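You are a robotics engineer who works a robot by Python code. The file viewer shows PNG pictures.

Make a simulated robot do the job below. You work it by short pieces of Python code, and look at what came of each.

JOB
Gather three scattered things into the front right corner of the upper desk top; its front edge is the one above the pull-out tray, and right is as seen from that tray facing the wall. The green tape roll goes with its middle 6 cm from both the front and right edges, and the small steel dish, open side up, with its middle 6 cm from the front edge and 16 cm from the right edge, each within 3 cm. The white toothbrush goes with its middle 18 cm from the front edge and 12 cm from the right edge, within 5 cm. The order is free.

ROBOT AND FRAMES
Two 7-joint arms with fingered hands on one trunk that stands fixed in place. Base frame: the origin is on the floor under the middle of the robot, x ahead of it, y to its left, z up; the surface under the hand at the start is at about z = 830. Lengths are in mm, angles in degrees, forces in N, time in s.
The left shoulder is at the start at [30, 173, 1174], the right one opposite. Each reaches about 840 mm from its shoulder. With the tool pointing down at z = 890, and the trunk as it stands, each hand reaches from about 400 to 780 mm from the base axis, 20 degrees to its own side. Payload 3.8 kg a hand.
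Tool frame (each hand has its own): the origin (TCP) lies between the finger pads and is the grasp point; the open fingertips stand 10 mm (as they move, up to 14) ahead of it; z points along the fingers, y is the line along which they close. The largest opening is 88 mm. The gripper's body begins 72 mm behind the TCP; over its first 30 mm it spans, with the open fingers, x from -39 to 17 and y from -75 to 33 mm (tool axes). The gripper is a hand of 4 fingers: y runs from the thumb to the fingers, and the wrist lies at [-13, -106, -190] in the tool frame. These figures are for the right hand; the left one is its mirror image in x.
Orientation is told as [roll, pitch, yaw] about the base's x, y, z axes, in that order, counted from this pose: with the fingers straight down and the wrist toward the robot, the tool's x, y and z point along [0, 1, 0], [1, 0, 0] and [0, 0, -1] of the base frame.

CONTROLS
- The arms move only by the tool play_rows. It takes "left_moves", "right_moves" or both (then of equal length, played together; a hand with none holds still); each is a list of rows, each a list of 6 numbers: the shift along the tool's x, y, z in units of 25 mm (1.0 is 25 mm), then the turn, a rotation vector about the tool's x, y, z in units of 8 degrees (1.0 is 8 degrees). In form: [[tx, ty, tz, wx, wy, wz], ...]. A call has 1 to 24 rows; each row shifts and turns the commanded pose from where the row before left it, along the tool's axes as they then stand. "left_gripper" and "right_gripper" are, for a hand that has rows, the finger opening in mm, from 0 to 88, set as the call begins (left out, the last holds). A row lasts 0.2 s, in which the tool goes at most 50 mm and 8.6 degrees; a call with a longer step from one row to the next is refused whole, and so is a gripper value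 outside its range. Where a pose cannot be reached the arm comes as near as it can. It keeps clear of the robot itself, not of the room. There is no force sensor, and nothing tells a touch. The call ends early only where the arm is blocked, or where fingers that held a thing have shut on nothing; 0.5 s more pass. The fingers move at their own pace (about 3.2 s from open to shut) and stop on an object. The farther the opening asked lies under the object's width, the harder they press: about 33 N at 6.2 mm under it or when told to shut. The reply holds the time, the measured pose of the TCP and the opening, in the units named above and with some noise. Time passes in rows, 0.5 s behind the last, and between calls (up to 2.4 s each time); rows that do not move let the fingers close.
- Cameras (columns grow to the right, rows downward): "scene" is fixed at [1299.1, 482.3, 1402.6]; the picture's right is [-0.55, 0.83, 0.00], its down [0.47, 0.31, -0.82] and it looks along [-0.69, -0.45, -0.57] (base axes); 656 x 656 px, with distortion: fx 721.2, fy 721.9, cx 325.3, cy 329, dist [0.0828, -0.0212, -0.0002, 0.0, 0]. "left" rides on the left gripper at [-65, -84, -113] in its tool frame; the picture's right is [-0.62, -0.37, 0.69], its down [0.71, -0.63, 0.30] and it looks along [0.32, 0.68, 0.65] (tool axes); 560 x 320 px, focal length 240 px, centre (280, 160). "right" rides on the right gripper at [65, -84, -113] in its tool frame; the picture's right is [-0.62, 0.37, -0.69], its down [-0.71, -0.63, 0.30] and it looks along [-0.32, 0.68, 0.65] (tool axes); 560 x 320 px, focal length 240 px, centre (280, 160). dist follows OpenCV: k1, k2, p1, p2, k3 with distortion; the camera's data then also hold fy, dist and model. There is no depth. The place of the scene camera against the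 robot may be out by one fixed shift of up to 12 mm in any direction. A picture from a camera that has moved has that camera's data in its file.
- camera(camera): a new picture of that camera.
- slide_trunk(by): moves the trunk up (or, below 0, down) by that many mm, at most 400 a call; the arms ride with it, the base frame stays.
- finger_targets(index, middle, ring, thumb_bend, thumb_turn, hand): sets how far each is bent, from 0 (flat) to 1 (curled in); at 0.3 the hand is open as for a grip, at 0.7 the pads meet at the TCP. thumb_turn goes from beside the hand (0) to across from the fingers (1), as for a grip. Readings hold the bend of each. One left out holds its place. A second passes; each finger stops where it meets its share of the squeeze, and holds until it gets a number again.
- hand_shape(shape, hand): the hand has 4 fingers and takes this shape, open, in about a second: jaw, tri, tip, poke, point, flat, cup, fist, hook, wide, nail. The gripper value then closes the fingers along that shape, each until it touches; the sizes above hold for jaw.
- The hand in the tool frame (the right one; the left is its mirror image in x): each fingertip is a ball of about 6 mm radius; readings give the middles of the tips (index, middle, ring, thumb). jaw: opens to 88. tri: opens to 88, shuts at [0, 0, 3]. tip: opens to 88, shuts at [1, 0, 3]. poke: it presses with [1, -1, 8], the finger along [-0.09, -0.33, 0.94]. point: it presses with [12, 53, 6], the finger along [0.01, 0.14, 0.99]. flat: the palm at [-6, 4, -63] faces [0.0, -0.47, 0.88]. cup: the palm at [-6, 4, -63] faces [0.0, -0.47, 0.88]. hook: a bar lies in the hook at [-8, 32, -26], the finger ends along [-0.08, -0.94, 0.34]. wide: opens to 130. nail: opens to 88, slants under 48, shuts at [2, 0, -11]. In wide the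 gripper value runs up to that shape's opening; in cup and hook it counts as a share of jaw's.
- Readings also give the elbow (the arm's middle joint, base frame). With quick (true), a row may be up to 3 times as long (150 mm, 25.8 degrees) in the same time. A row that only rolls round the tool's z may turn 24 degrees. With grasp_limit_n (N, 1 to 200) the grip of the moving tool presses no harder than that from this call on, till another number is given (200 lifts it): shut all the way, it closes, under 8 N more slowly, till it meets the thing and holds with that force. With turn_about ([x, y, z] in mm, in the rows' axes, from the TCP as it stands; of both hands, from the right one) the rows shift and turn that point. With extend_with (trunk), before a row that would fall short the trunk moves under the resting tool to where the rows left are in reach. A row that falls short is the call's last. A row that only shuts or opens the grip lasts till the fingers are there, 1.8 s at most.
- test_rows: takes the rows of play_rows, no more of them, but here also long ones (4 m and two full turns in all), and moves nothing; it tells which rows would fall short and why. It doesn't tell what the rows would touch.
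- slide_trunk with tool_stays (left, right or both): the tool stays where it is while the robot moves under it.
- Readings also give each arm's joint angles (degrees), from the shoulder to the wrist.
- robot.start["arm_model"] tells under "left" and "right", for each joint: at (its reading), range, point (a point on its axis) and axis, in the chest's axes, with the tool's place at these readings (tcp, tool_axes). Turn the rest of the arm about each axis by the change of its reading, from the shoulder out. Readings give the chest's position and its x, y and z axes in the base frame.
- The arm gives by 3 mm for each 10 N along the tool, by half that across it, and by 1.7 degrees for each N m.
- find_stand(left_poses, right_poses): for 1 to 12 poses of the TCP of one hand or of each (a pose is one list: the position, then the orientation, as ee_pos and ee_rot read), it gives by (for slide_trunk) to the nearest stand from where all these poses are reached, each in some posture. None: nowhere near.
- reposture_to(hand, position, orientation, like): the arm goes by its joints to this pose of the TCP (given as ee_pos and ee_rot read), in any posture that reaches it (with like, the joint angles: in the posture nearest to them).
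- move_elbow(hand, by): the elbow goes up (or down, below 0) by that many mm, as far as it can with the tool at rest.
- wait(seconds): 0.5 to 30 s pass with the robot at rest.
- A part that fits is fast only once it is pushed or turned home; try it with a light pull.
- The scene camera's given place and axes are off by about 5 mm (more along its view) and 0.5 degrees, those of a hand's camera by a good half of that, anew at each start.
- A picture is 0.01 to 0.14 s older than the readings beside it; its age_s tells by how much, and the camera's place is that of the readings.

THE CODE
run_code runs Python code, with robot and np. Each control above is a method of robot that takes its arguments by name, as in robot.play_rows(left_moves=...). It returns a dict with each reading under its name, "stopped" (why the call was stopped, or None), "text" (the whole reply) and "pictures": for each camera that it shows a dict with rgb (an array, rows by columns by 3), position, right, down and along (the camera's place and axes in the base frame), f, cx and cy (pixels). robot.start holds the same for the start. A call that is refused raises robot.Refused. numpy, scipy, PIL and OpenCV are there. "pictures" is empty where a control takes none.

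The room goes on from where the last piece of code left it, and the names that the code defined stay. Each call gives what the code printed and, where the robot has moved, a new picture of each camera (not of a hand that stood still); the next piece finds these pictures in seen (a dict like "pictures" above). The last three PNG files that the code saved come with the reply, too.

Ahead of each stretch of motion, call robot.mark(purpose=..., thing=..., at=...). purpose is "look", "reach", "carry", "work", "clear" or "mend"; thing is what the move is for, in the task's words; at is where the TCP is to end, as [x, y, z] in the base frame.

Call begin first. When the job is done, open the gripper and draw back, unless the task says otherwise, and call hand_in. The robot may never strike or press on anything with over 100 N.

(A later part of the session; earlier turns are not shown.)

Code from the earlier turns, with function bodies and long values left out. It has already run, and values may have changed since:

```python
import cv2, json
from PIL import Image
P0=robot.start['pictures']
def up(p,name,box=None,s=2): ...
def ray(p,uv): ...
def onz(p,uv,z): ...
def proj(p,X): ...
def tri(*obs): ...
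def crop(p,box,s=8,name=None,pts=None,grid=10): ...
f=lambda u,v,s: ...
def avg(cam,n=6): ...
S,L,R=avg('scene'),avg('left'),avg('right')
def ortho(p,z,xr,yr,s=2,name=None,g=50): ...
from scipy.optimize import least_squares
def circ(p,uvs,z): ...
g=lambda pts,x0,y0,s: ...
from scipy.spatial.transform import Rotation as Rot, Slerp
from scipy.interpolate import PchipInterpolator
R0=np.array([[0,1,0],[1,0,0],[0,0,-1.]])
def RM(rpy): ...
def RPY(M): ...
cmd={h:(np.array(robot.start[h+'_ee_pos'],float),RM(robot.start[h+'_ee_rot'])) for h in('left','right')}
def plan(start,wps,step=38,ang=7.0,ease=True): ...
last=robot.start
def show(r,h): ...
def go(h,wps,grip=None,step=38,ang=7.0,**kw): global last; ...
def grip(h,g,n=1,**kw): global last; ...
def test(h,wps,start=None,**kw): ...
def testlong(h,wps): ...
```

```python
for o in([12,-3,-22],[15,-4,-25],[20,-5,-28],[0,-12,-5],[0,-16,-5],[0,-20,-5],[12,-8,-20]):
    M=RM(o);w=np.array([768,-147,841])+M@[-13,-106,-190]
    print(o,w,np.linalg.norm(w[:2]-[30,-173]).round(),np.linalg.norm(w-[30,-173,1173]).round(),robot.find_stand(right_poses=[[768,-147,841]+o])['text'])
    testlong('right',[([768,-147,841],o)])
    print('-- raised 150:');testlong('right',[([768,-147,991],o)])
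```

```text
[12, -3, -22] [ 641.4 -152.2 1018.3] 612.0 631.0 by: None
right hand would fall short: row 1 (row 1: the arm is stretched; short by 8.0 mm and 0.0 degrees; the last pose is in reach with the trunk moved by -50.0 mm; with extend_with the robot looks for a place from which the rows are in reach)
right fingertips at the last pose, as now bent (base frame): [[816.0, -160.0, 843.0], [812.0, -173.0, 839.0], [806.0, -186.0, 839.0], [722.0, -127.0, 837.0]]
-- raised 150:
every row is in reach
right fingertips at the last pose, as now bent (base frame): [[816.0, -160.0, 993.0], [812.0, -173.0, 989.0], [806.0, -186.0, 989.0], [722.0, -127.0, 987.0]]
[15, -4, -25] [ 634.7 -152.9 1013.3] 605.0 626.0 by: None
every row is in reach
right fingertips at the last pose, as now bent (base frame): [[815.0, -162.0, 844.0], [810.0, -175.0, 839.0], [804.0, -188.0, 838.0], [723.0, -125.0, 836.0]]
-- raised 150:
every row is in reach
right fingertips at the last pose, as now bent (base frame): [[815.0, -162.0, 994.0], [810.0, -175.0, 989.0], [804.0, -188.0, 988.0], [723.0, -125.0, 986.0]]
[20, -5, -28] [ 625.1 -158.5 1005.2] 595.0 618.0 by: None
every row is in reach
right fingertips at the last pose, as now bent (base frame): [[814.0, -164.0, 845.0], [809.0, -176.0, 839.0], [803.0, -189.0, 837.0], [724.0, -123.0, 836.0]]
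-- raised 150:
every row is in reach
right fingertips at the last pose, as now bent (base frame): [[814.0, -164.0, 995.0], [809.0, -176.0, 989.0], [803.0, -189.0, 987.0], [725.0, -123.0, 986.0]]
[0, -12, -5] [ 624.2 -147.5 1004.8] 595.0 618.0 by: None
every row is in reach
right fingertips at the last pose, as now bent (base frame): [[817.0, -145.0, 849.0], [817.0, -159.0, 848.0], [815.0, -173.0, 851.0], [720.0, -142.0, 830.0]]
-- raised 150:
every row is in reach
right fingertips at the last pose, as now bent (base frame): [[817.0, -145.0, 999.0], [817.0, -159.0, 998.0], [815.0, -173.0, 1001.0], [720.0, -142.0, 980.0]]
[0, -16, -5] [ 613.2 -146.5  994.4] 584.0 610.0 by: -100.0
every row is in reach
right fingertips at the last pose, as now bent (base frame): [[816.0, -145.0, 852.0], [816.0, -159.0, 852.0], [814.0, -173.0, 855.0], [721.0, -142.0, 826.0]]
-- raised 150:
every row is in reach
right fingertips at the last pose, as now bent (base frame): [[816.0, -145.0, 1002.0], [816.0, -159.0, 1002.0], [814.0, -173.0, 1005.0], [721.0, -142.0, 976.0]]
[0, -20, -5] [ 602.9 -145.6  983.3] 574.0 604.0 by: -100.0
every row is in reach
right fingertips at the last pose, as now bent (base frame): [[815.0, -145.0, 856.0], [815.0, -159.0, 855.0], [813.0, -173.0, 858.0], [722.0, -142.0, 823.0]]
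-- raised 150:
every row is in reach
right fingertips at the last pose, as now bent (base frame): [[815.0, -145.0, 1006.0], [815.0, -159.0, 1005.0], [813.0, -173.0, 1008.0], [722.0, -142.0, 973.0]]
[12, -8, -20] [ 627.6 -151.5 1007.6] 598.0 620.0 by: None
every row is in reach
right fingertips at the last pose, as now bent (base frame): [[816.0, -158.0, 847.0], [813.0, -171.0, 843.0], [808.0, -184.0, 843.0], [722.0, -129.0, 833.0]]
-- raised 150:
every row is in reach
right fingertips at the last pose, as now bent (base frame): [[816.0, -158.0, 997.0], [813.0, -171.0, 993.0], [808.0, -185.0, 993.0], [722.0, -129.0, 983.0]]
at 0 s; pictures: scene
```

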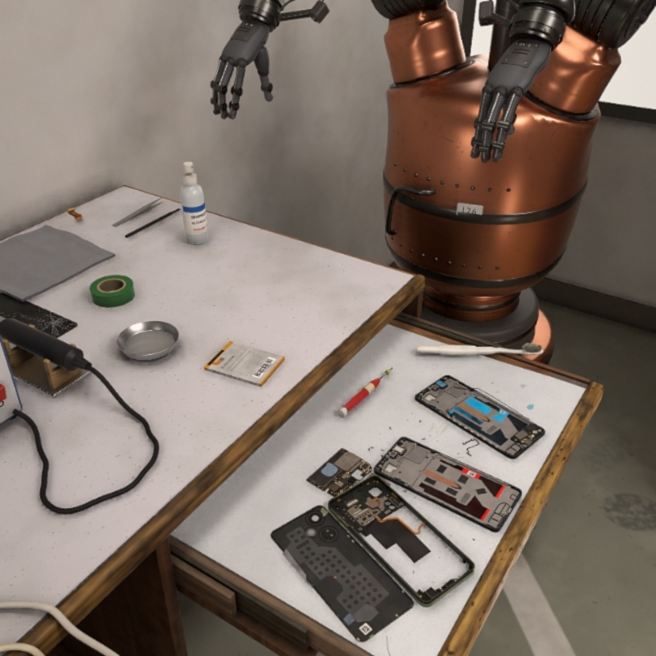

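```python
robot.mark(purpose='reach',thing='green tape roll',at=[703,-283,845])
go('right',[([590,-255,1025],[0,0,-6]),([690,-280,945],[0,0,-12]),([703,-283,890],[0,0,-12],25)],grip=88)
R1=avg('right',4);S1=avg('scene',3)
def ring(c,r,z,n=24): a=np.linspace(0,2*np.pi,n,endpoint=False);return np.stack([c[0]+r*np.cos(a),c[1]+r*np.sin(a),np.full(n,z)],1)
def tips(r,h): return np.array(r[h+'_ee_pos'])+np.array(r[h+'_fingertips'])@RM(r[h+'_ee_rot']).T
crop(R1,(0,0,400,320),3,'a.png',np.r_[ring((703,-287),31.4,849),tips(last,'right')],grid=20)
```

```text
12 rows
t 3.0 stopped None
  ee_pos [705.1, -283.5, 889.8]
  ee_rot [-0.2, 0.0, -12.0]
  finger_gap 87.7
  fingertips [[5.7, 49.3, 2.1], [-7.7, 50.6, 2.0], [-22.7, 49.7, -0.2], [-0.4, -50.4, 1.2]]
  bend [0.3, 0.3, 0.3, 0.3, 0.97]
  joint angles [16.3, 69.5, 8.7, 54.4, -61.7, 23.1, 40.1]
  elbow [331.9, -279.3, 1221.1]
  chest [0.7, -0.1, 1172.7]
at 3 s; pictures: scene, right, a.png
```

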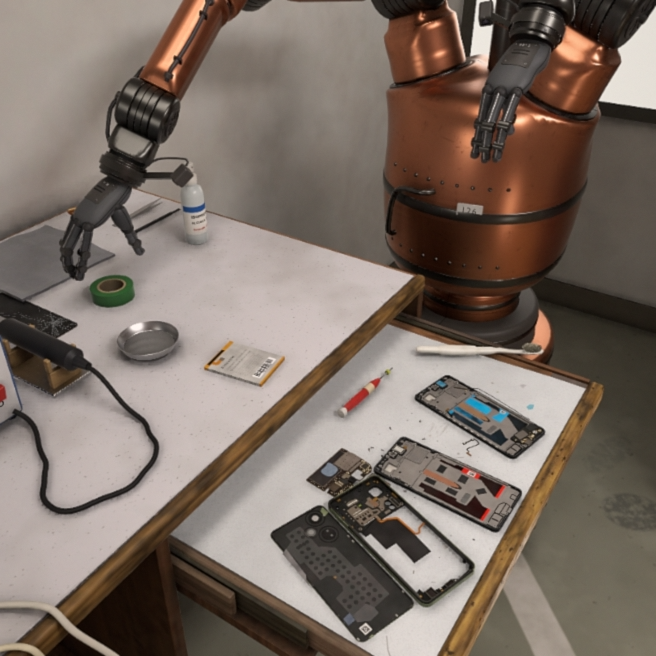

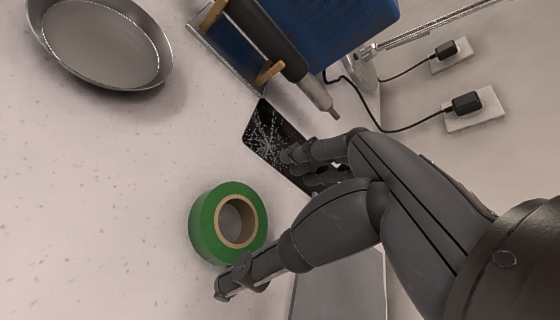

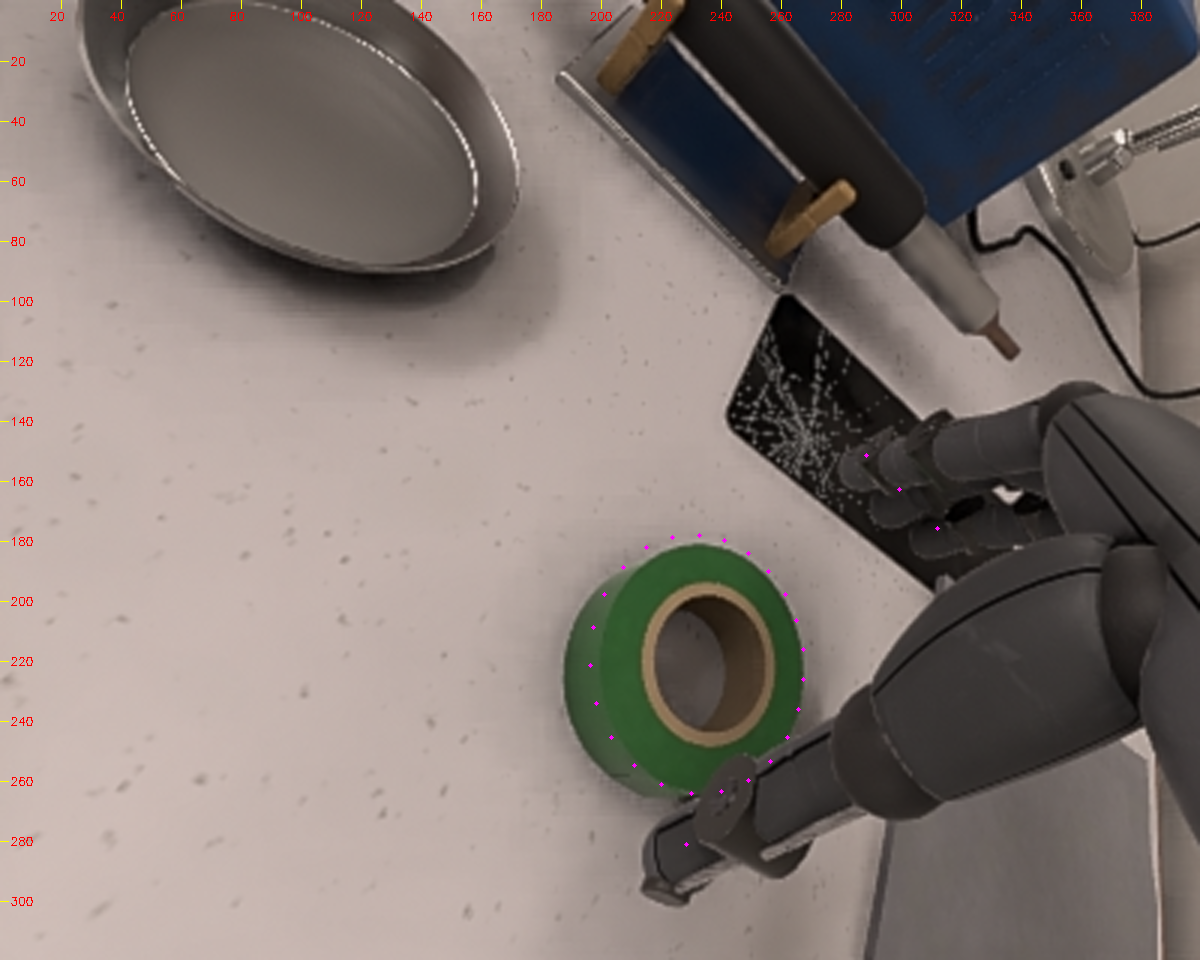

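```python
a=ortho(R1,830,(600,900),(-400,-80),2.2);b=ortho(R,830,(600,900),(-400,-80),2.2)
Image.fromarray(np.hstack([a,b])).save('a.png')
crop(S1,(40,190,160,320),8,'b.png',tips(last,'right'))
crop(R,(210,30,320,160),8,'c.png')
tp=g([(700,544),(650,558),(615,600),(601,660),(612,725),(650,775),(760,568),(792,615),(804,680)],0,0,3)
for z in(846,849,852): print(z,circ(R1,tp,z)[0])
print('bottom',circ(R1,g([(565,660),(570,720),(600,768),(640,792),(578,615),(600,585)],0,0,3),830)[0])
dp=g([(78,30),(88,80),(130,150),(200,210),(290,258),(390,274),(460,262),(510,220),(521,170),(500,100),(450,35),(410,2)],0,0,3)
for z in(841,844,847): print(z,circ(R1,dp,z)[0])
print('floor',circ(R1,g([(127,70),(140,125),(180,188),(300,7),(380,50),(440,108),(476,180),(462,230)],0,0,3),831.5)[0])
```

```text
846 [ 703.6 -290.3   30.8]
849 [ 702.3 -288.7   30.3]
852 [ 701.  -287.    29.7]
bottom [ 703.  -289.5   30.9]
841 [ 774.8 -149.7   42.5]
844 [ 772.2 -150.7   41.7]
847 [ 769.6 -151.7   40.9]
floor [ 773.1 -149.9   33.9]
at 3 s; pictures: a.png, b.png, c.png
```

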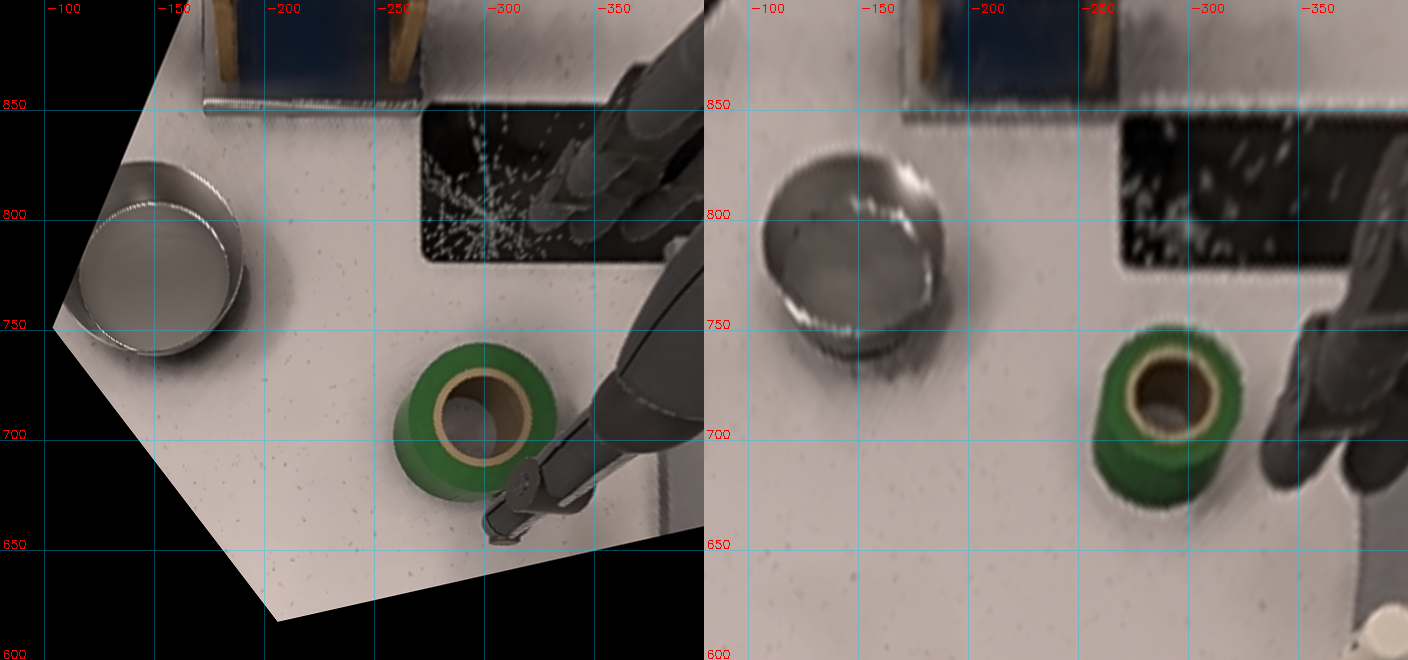

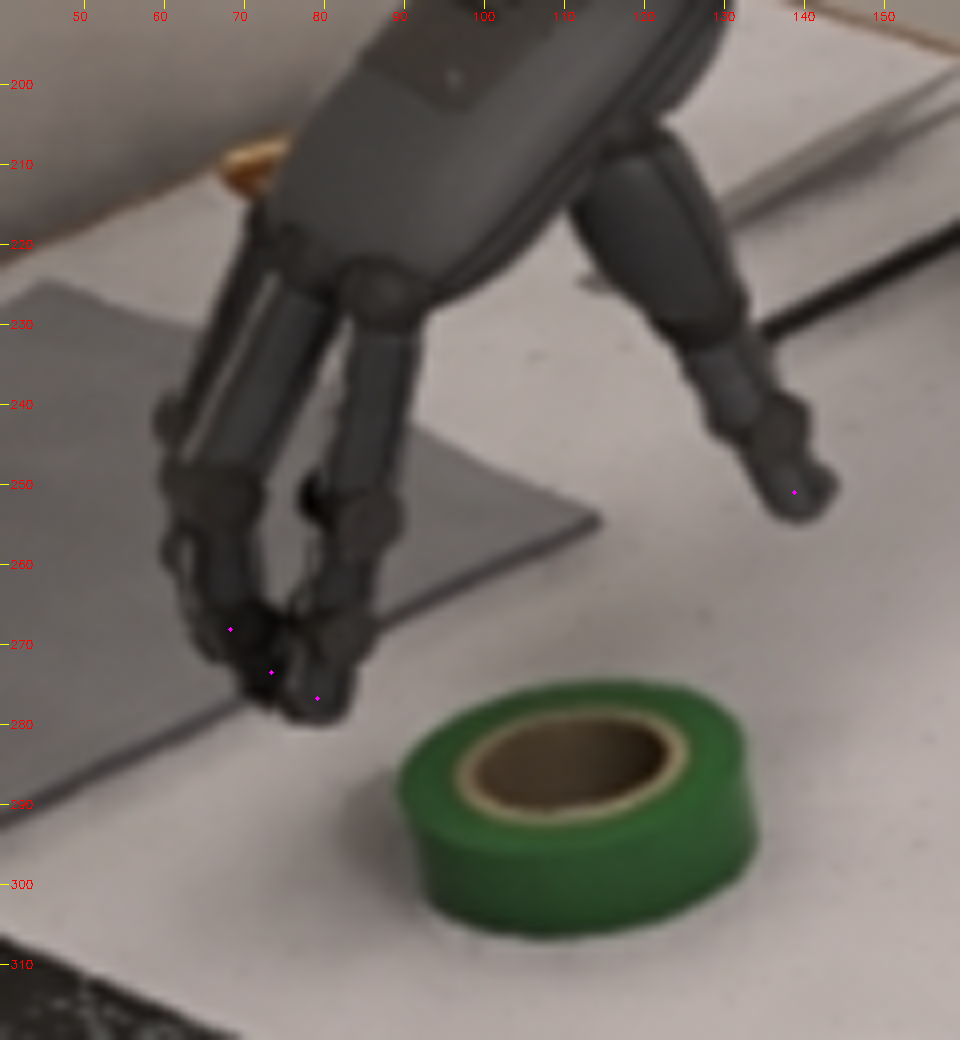

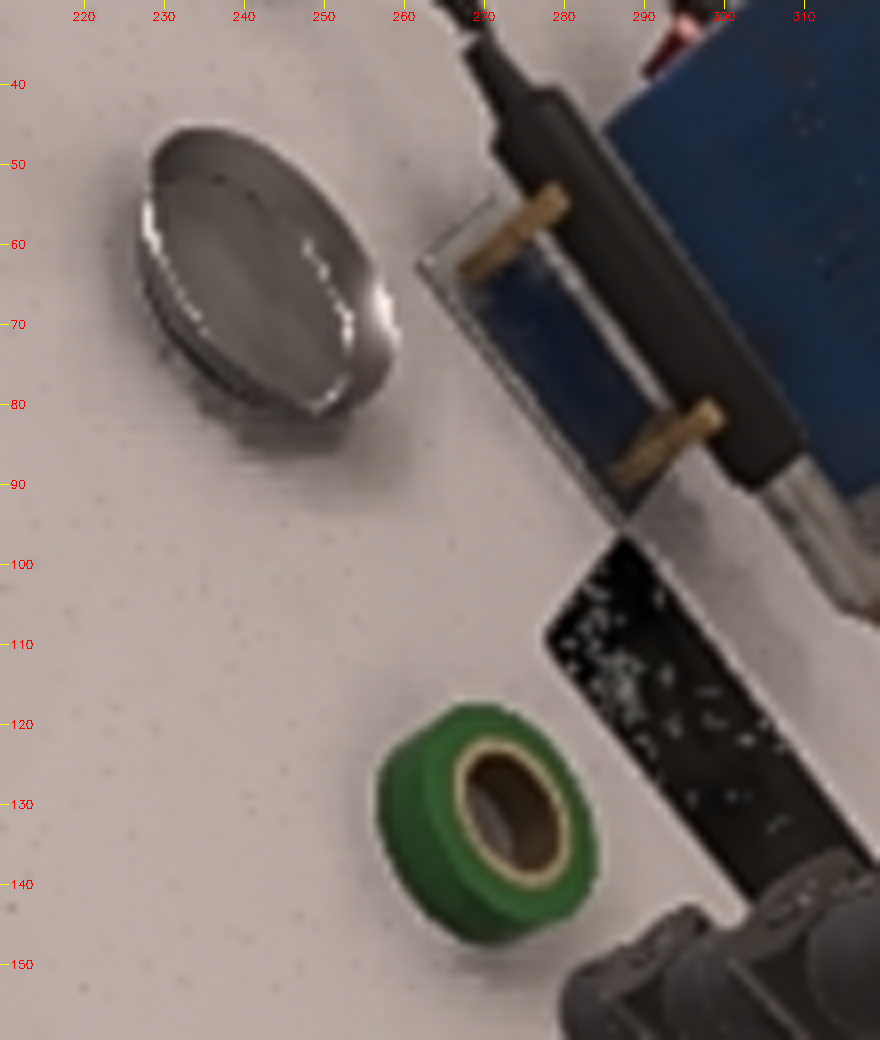

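```python
go('right',[([703,-283.5,845.5],[0,0,-12],16)])
grip('right',45,2,grasp_limit_n=12)
S2=avg('scene',3);crop(S2,(40,210,180,330),8,'b.png',tips(last,'right'));print(tips(last,'right'))
```

```text
3 rows
t 4.2 stopped None
  ee_pos [703.5, -282.3, 845.2]
  ee_rot [-0.2, 0.1, -12.0]
  finger_gap 87.7
  fingertips [[5.7, 49.3, 2.1], [-7.7, 50.6, 2.0], [-22.7, 49.7, -0.2], [-0.4, -50.4, 1.2]]
  bend [0.3, 0.3, 0.3, 0.3, 0.97]
  joint angles [16.7, 75.6, 7.0, 49.8, -62.0, 20.5, 40.5]
  elbow [337.8, -273.1, 1185.3]
  chest [0.7, 0.0, 1172.7]
t 6.0 stopped None
  ee_pos [703.6, -282.5, 845.5]
  ee_rot [-0.2, 0.1, -12.0]
  finger_gap 44.1
  fingertips [[5.5, 27.7, 3.0], [-8.9, 28.1, 2.9], [-22.5, 28.7, 0.7], [-0.3, -28.9, 3.3]]
  bend [0.5, 0.5, 0.49, 0.51, 1.0]
  joint angles [16.7, 75.6, 7.0, 49.8, -62.0, 20.5, 40.5]
  elbow [338.3, -275.1, 1185.1]
  chest [0.8, -0.1, 1172.7]
[[ 731.8 -282.9  842.4]
 [ 729.2 -297.1  842.6]
 [ 727.  -310.5  844.8]
 [ 675.3 -276.8  842.3]]
at 6 s; pictures: scene, right, b.png
```

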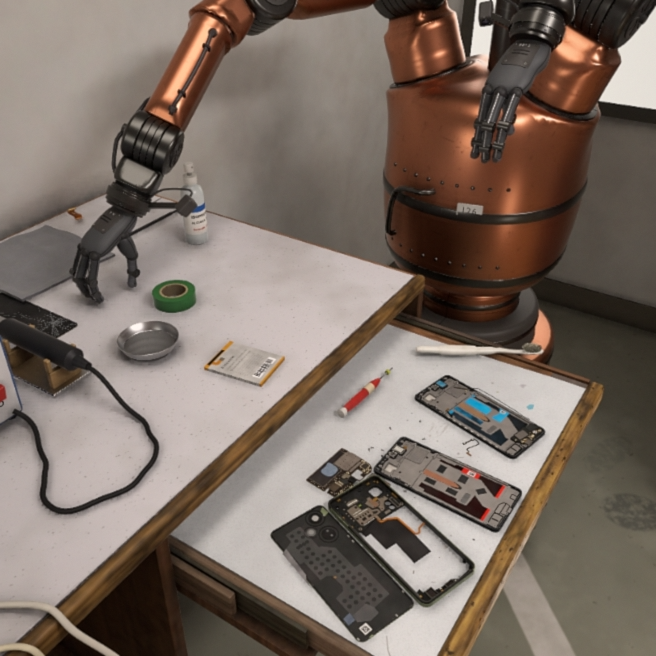

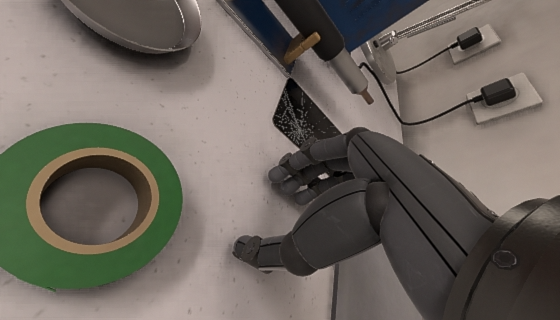

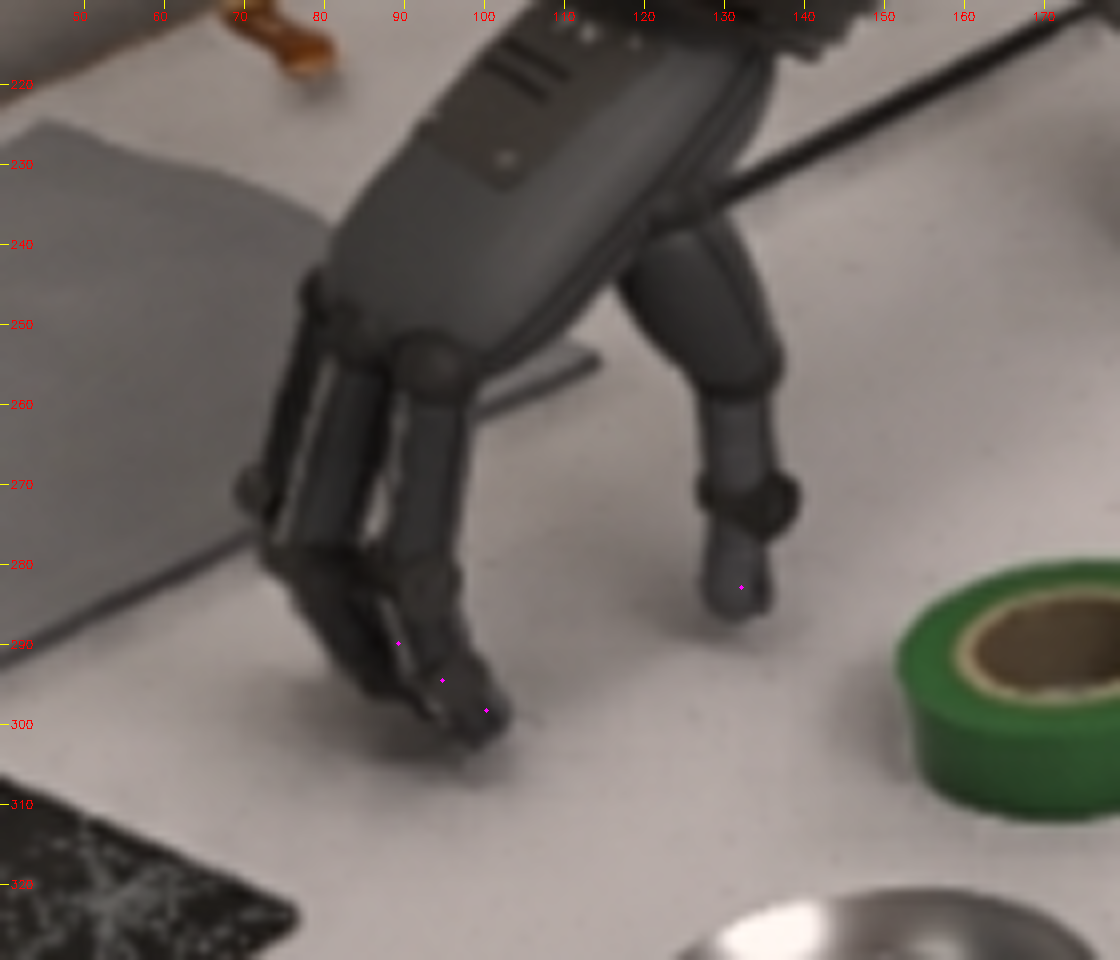

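```python
R2=avg('right',4)
crop(R2,(0,100,220,320),5,'a.png');crop(S2,(135,265,215,325),12,'b.png');crop(R1,(175,170,285,280),9,'c.png')
def core_fit(p,z,seed):
    hsv=cv2.cvtColor(p['rgb'],cv2.COLOR_RGB2HSV);m=((hsv[...,0]>35)&(hsv[...,0]<85)&(hsv[...,1]>60)).astype(np.uint8)
    n,lab=cv2.connectedComponents(1-m,connectivity=4);k=(lab==lab[seed[1],seed[0]]).astype(np.uint8)
    c=max(cv2.findContours(k,cv2.RETR_EXTERNAL,cv2.CHAIN_APPROX_NONE)[0],key=len)[:,0]
    r=circ(p,c.astype(float),z);return r[0],r[1].std().round(2)
for z in(844,846,848,850):
    print(z,'before',core_fit(R1,z,(235,220)),core_fit(S1,z,(111,285)),'after',core_fit(R2,z,(90,200)),core_fit(S2,z,(174,290)))
print('inner',circ(R2,[(40,205),(60,172),(100,155),(140,170),(152,195),(135,230),(95,245),(55,232)],848)[0],'outer',circ(R2,[(0,154),(40,130),(90,122),(140,134),(175,168),(183,200),(165,248),(120,280),(70,289),(20,280)],848)[0])
```

```text
844 before (array([ 704.5, -291.3,   20.4]), np.float64(0.26)) (array([ 699. , -296.2,   19.5]), np.float64(0.94)) after (array([ 664.5, -205.4,   20.6]), np.float64(0.11)) (array([ 658.6, -209.7,   19.5]), np.float64(0.89))
846 before (array([ 703.6, -290.2,   20.1]), np.float64(0.26)) (array([ 701.2, -293.4,   19.4]), np.float64(0.94)) after (array([ 664. , -205.3,   20.3]), np.float64(0.11)) (array([ 660.9, -207.2,   19.4]), np.float64(0.89))
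848 before (array([ 702.8, -289. ,   19.9]), np.float64(0.25)) (array([ 703.3, -290.6,   19.3]), np.float64(0.93)) after (array([ 663.5, -205.2,   19.9]), np.float64(0.11)) (array([ 663.2, -204.7,   19.3]), np.float64(0.88))
850 before (array([ 701.9, -287.9,   19.6]), np.float64(0.25)) (array([ 705.5, -287.8,   19.3]), np.float64(0.93)) after (array([ 663. , -205.1,   19.5]), np.float64(0.1)) (array([ 665.5, -202.2,   19.3]), np.float64(0.88))
inner [ 663.4 -205.9   16.8] outer [ 663.4 -205.4   30.6]
at 6 s; pictures: a.png, b.png, c.png
```

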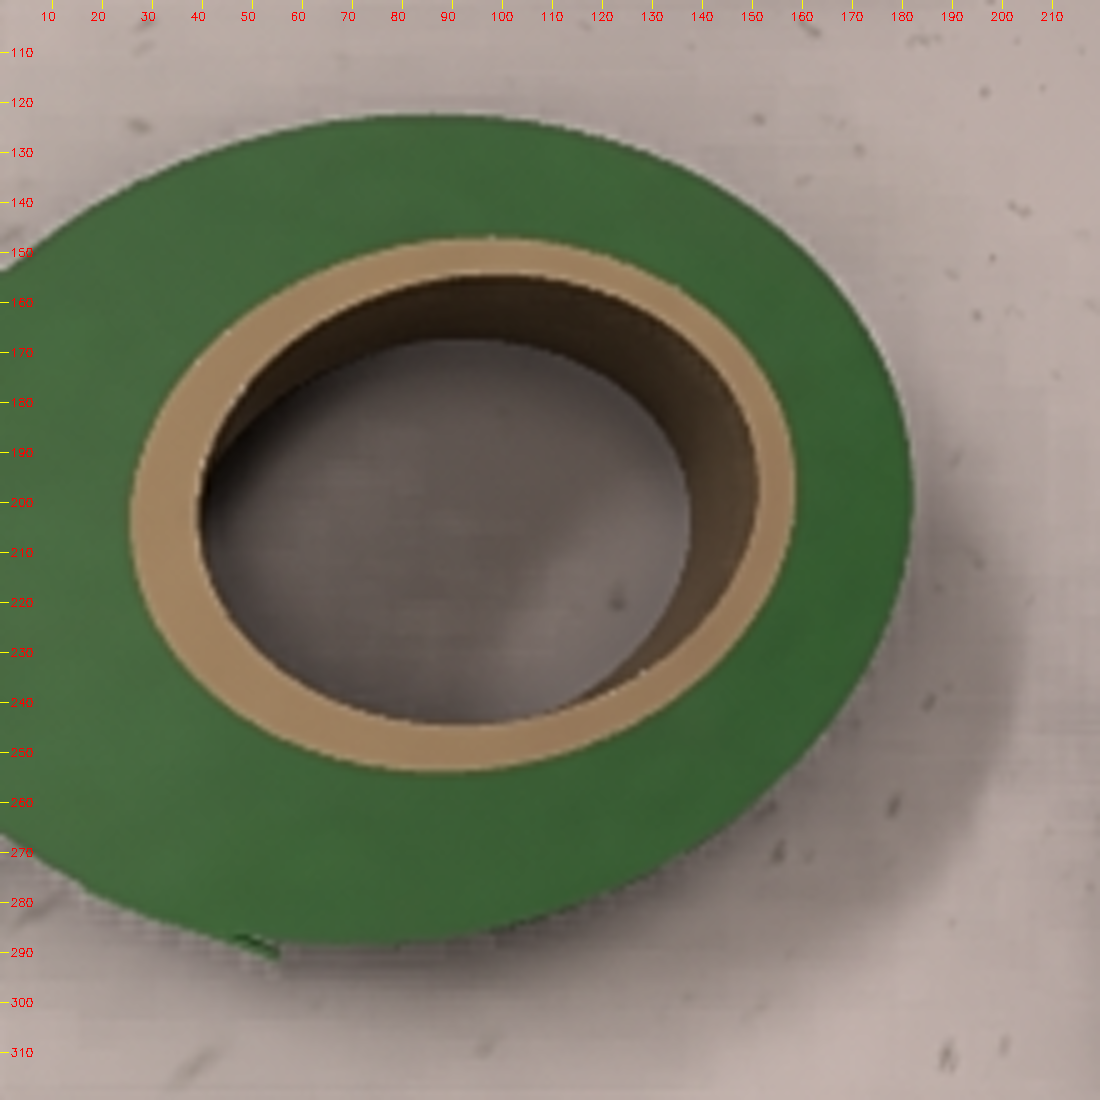

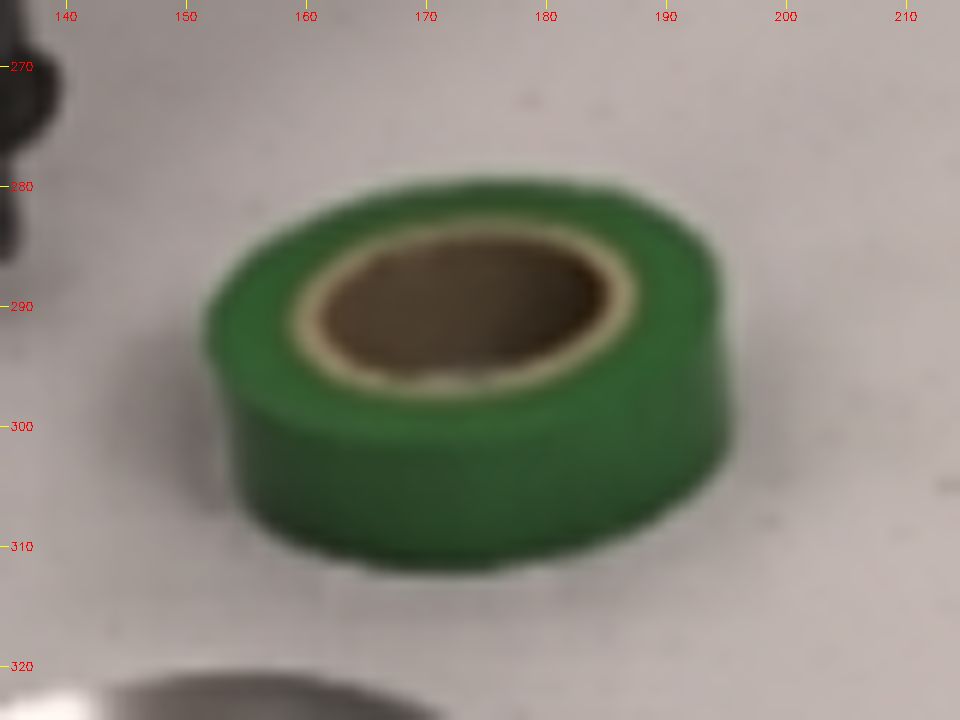

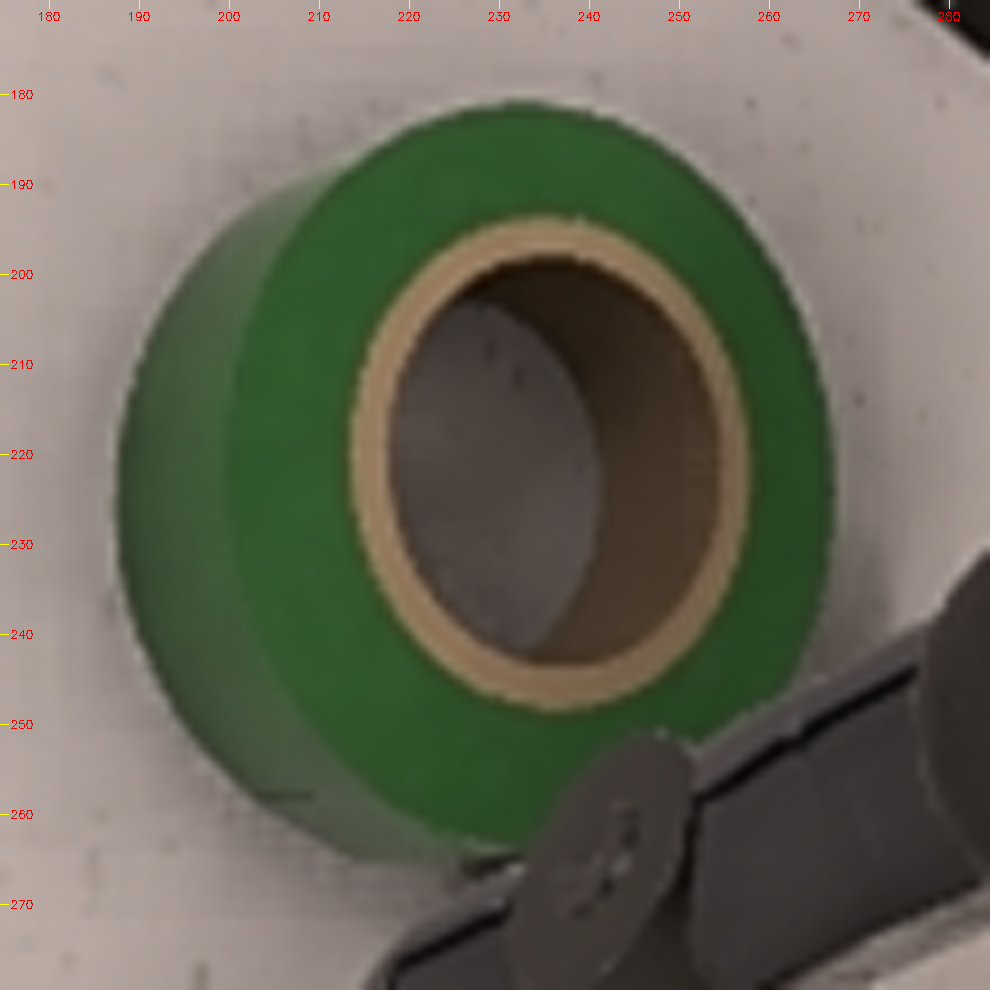

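```python
robot.mark(purpose='mend',thing='green tape roll',at=[687,-204,843])
go('right',[([702,-275,872],[0,0,-11],22),([688,-212,876],[0,0,-1],30),([687,-204.5,862],[0,0,0],16),([687,-204.5,842.5],[0,0,0],10)],grip=34)
R3=avg('right',3);S3=avg('scene',3);crop(S3,(110,220,240,330),8,'b.png',tips(last,'right'));crop(R3,(140,120,380,320),4,'a.png');print(tips(last,'right'))
```

```text
7 rows
t 7.8 stopped None
  ee_pos [687.7, -203.1, 841.4]
  ee_rot [-0.2, -0.1, 0.0]
  finger_gap 34.4
  fingertips [[5.1, 22.7, 2.5], [-8.9, 22.6, 2.9], [-23.2, 23.8, 0.2], [0.4, -23.3, 1.8]]
  bend [0.55, 0.55, 0.54, 0.53, 1.0]
  joint angles [11.4, 73.0, 4.9, 60.9, -69.7, 14.1, 45.6]
  elbow [346.7, -250.3, 1210.5]
  chest [0.8, -0.1, 1173.2]
[[ 710.4 -198.   838.9]
 [ 710.3 -212.   838.6]
 [ 711.5 -226.3  841.3]
 [ 664.4 -202.7  839.6]]
at 8 s; pictures: scene, right, b.png, a.png
```

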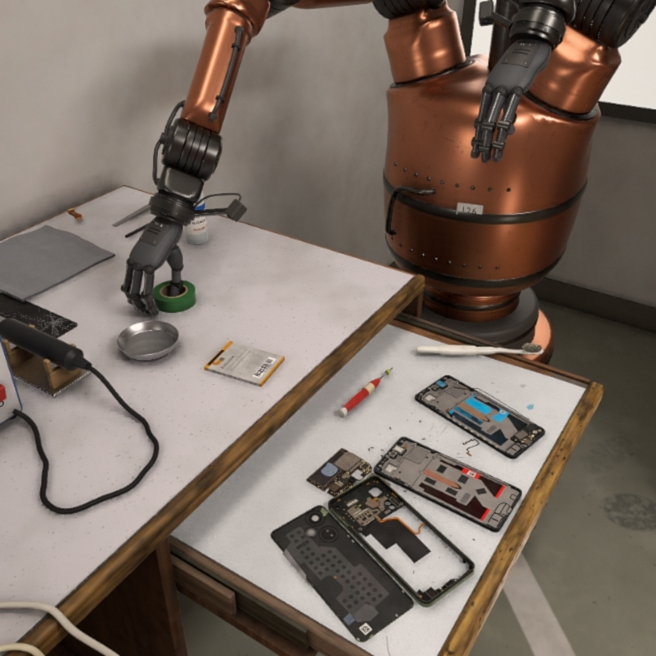

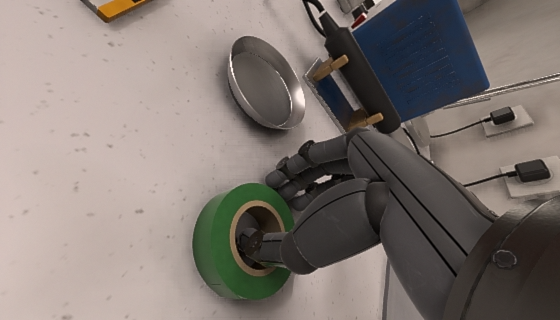

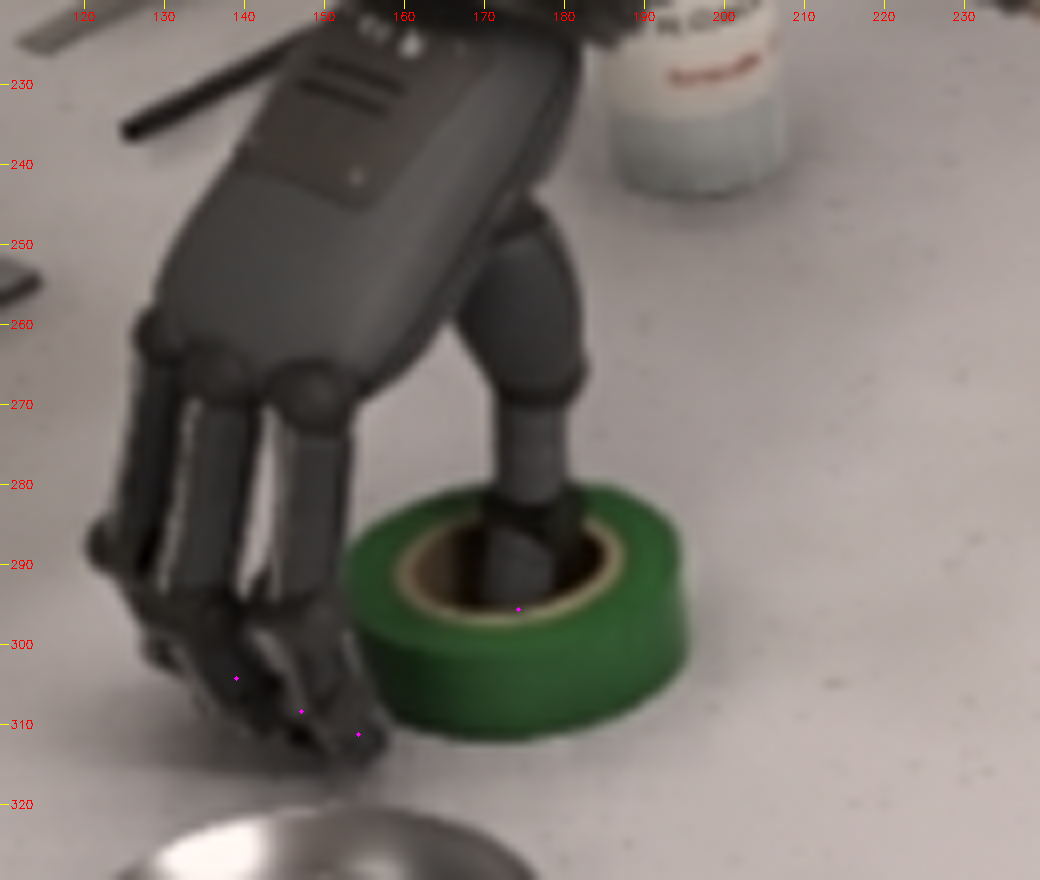

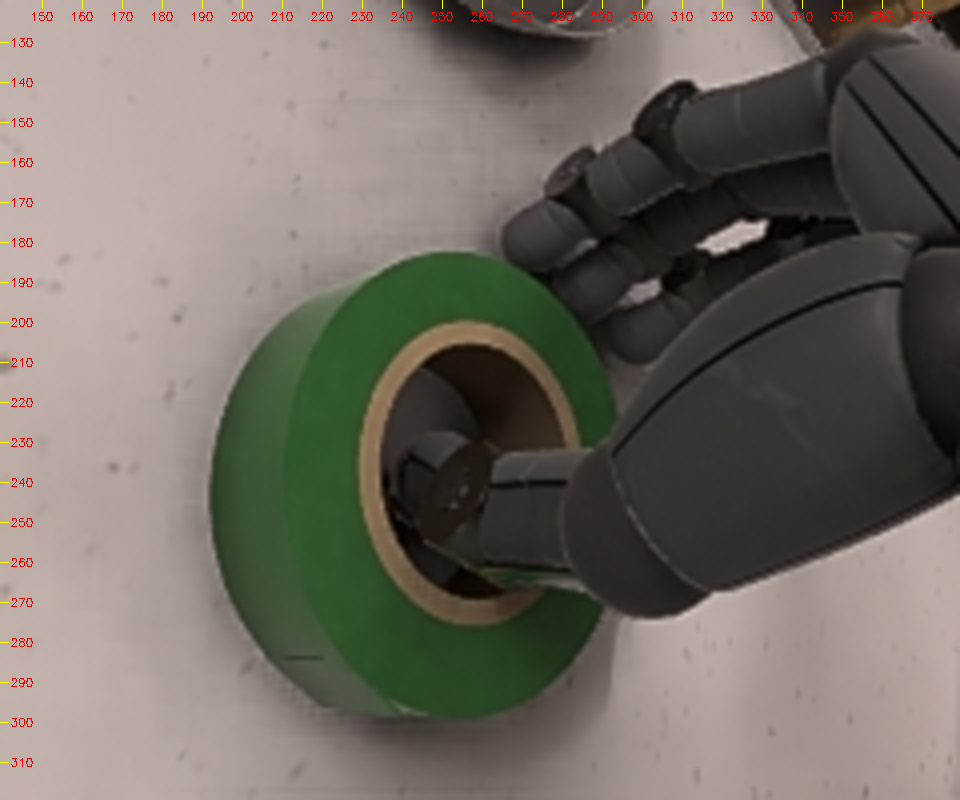

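```python
grip('right',0,2,grasp_limit_n=7)
R4=avg('right',3);S4=avg('scene',3);crop(S4,(110,220,240,330),8,'b.png',tips(last,'right'));crop(R4,(140,120,380,320),4,'a.png');print(tips(last,'right'))
```

```text
t 9.9 stopped None
  ee_pos [686.6, -203.0, 842.5]
  ee_rot [-0.2, -0.1, 0.0]
  finger_gap 5.6
  fingertips [[4.9, 6.6, 4.5], [-8.8, 7.7, 2.8], [-23.4, 0.8, -0.1], [0.7, -13.0, 2.7]]
  bend [0.67, 0.69, 0.71, 0.64, 1.0]
  joint angles [11.4, 72.9, 4.9, 61.0, -69.7, 14.1, 45.6]
  elbow [341.6, -248.1, 1209.8]
  chest [0.7, 0.0, 1173.2]
[[ 693.2 -198.1  838. ]
 [ 694.3 -211.8  839.7]
 [ 687.4 -226.4  842.7]
 [ 673.6 -202.3  839.8]]
at 10 s; pictures: scene, right, b.png, a.png
```

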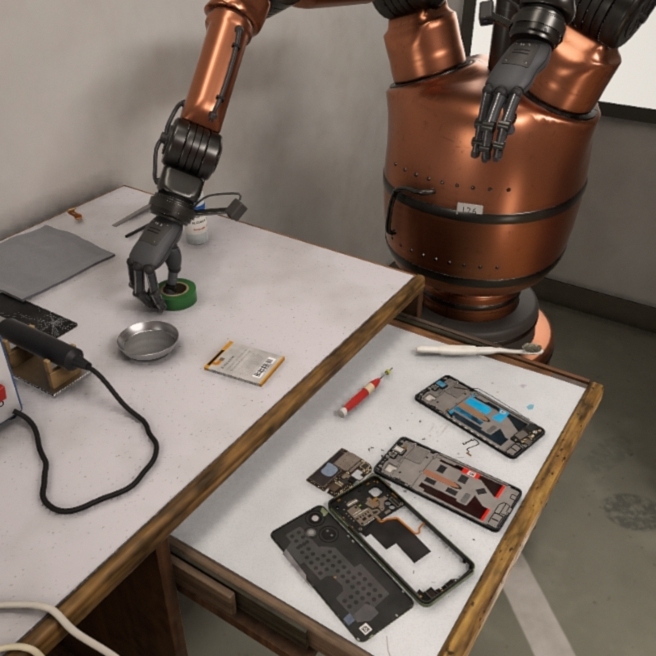

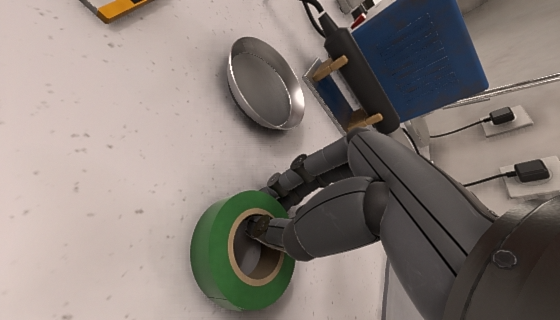

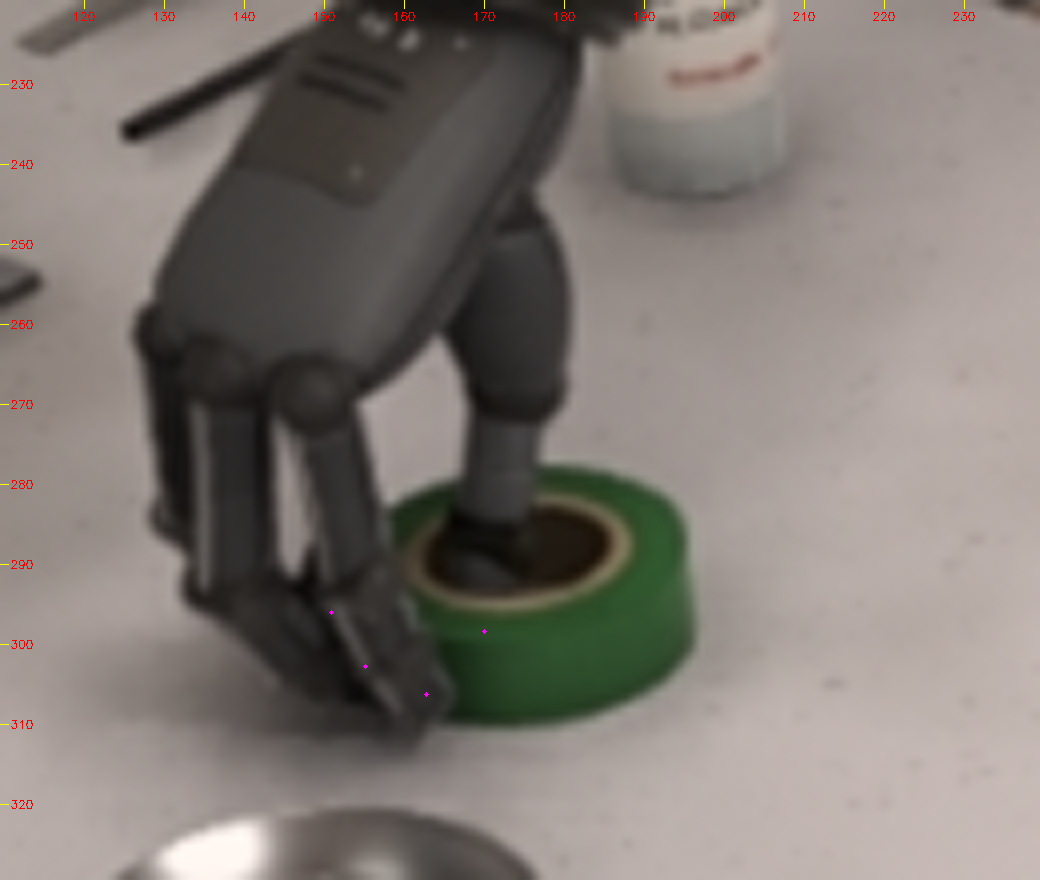

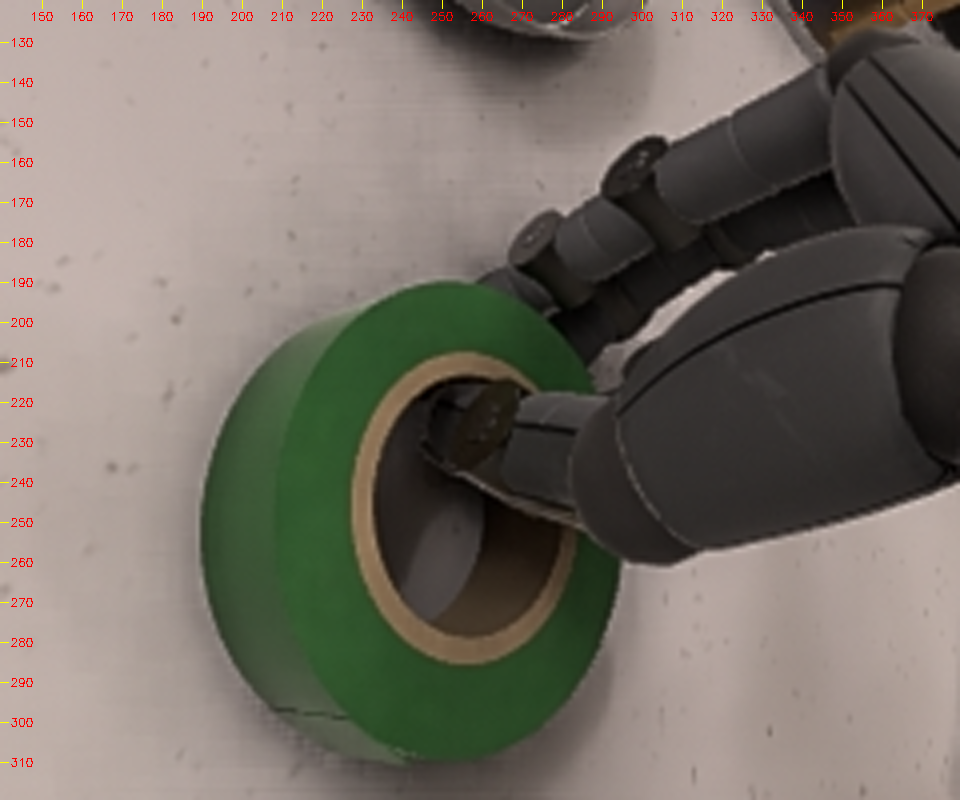

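```python
off=np.array([-3,-27.3,0]);o=[0,0,20]
T=np.array([459,7,842.5])-RM(o)@off;print(T)
robot.mark(purpose='carry',thing='green tape roll',at=T.tolist())
go('right',[([686,-203,862],[0,0,0],10),([660,-175,880],[0,0,2],25),(T+[18,-18,35],[0,0,18],36),(T+[0,0,14],o,18)])
R5=avg('right',3);S5=avg('scene',3);crop(S5,(280,220,440,340),7,'b.png',ring((459,7),30.6,862));crop(R5,(140,120,380,320),4,'a.png');ortho(R5,830,(370,650),(-150,130),3,'c.png')
```

```text
[483.6  19.2 842.5]
13 rows
t 13.2 stopped None
  ee_pos [482.6, 20.9, 856.0]
  ee_rot [0.1, 0.0, 19.9]
  finger_gap 4.3
  fingertips [[4.9, 6.6, 4.5], [-8.4, 7.8, 4.2], [-23.4, 0.8, -0.1], [-0.3, -14.0, 3.0]]
  bend [0.67, 0.68, 0.71, 0.65, 1.0]
  joint angles [-53.2, 77.4, -45.3, 111.7, -30.4, -30.6, 53.2]
  elbow [241.2, 39.9, 1301.8]
  chest [0.7, 0.0, 1173.0]
at 13 s; pictures: scene, right, b.png, a.png, c.png
```

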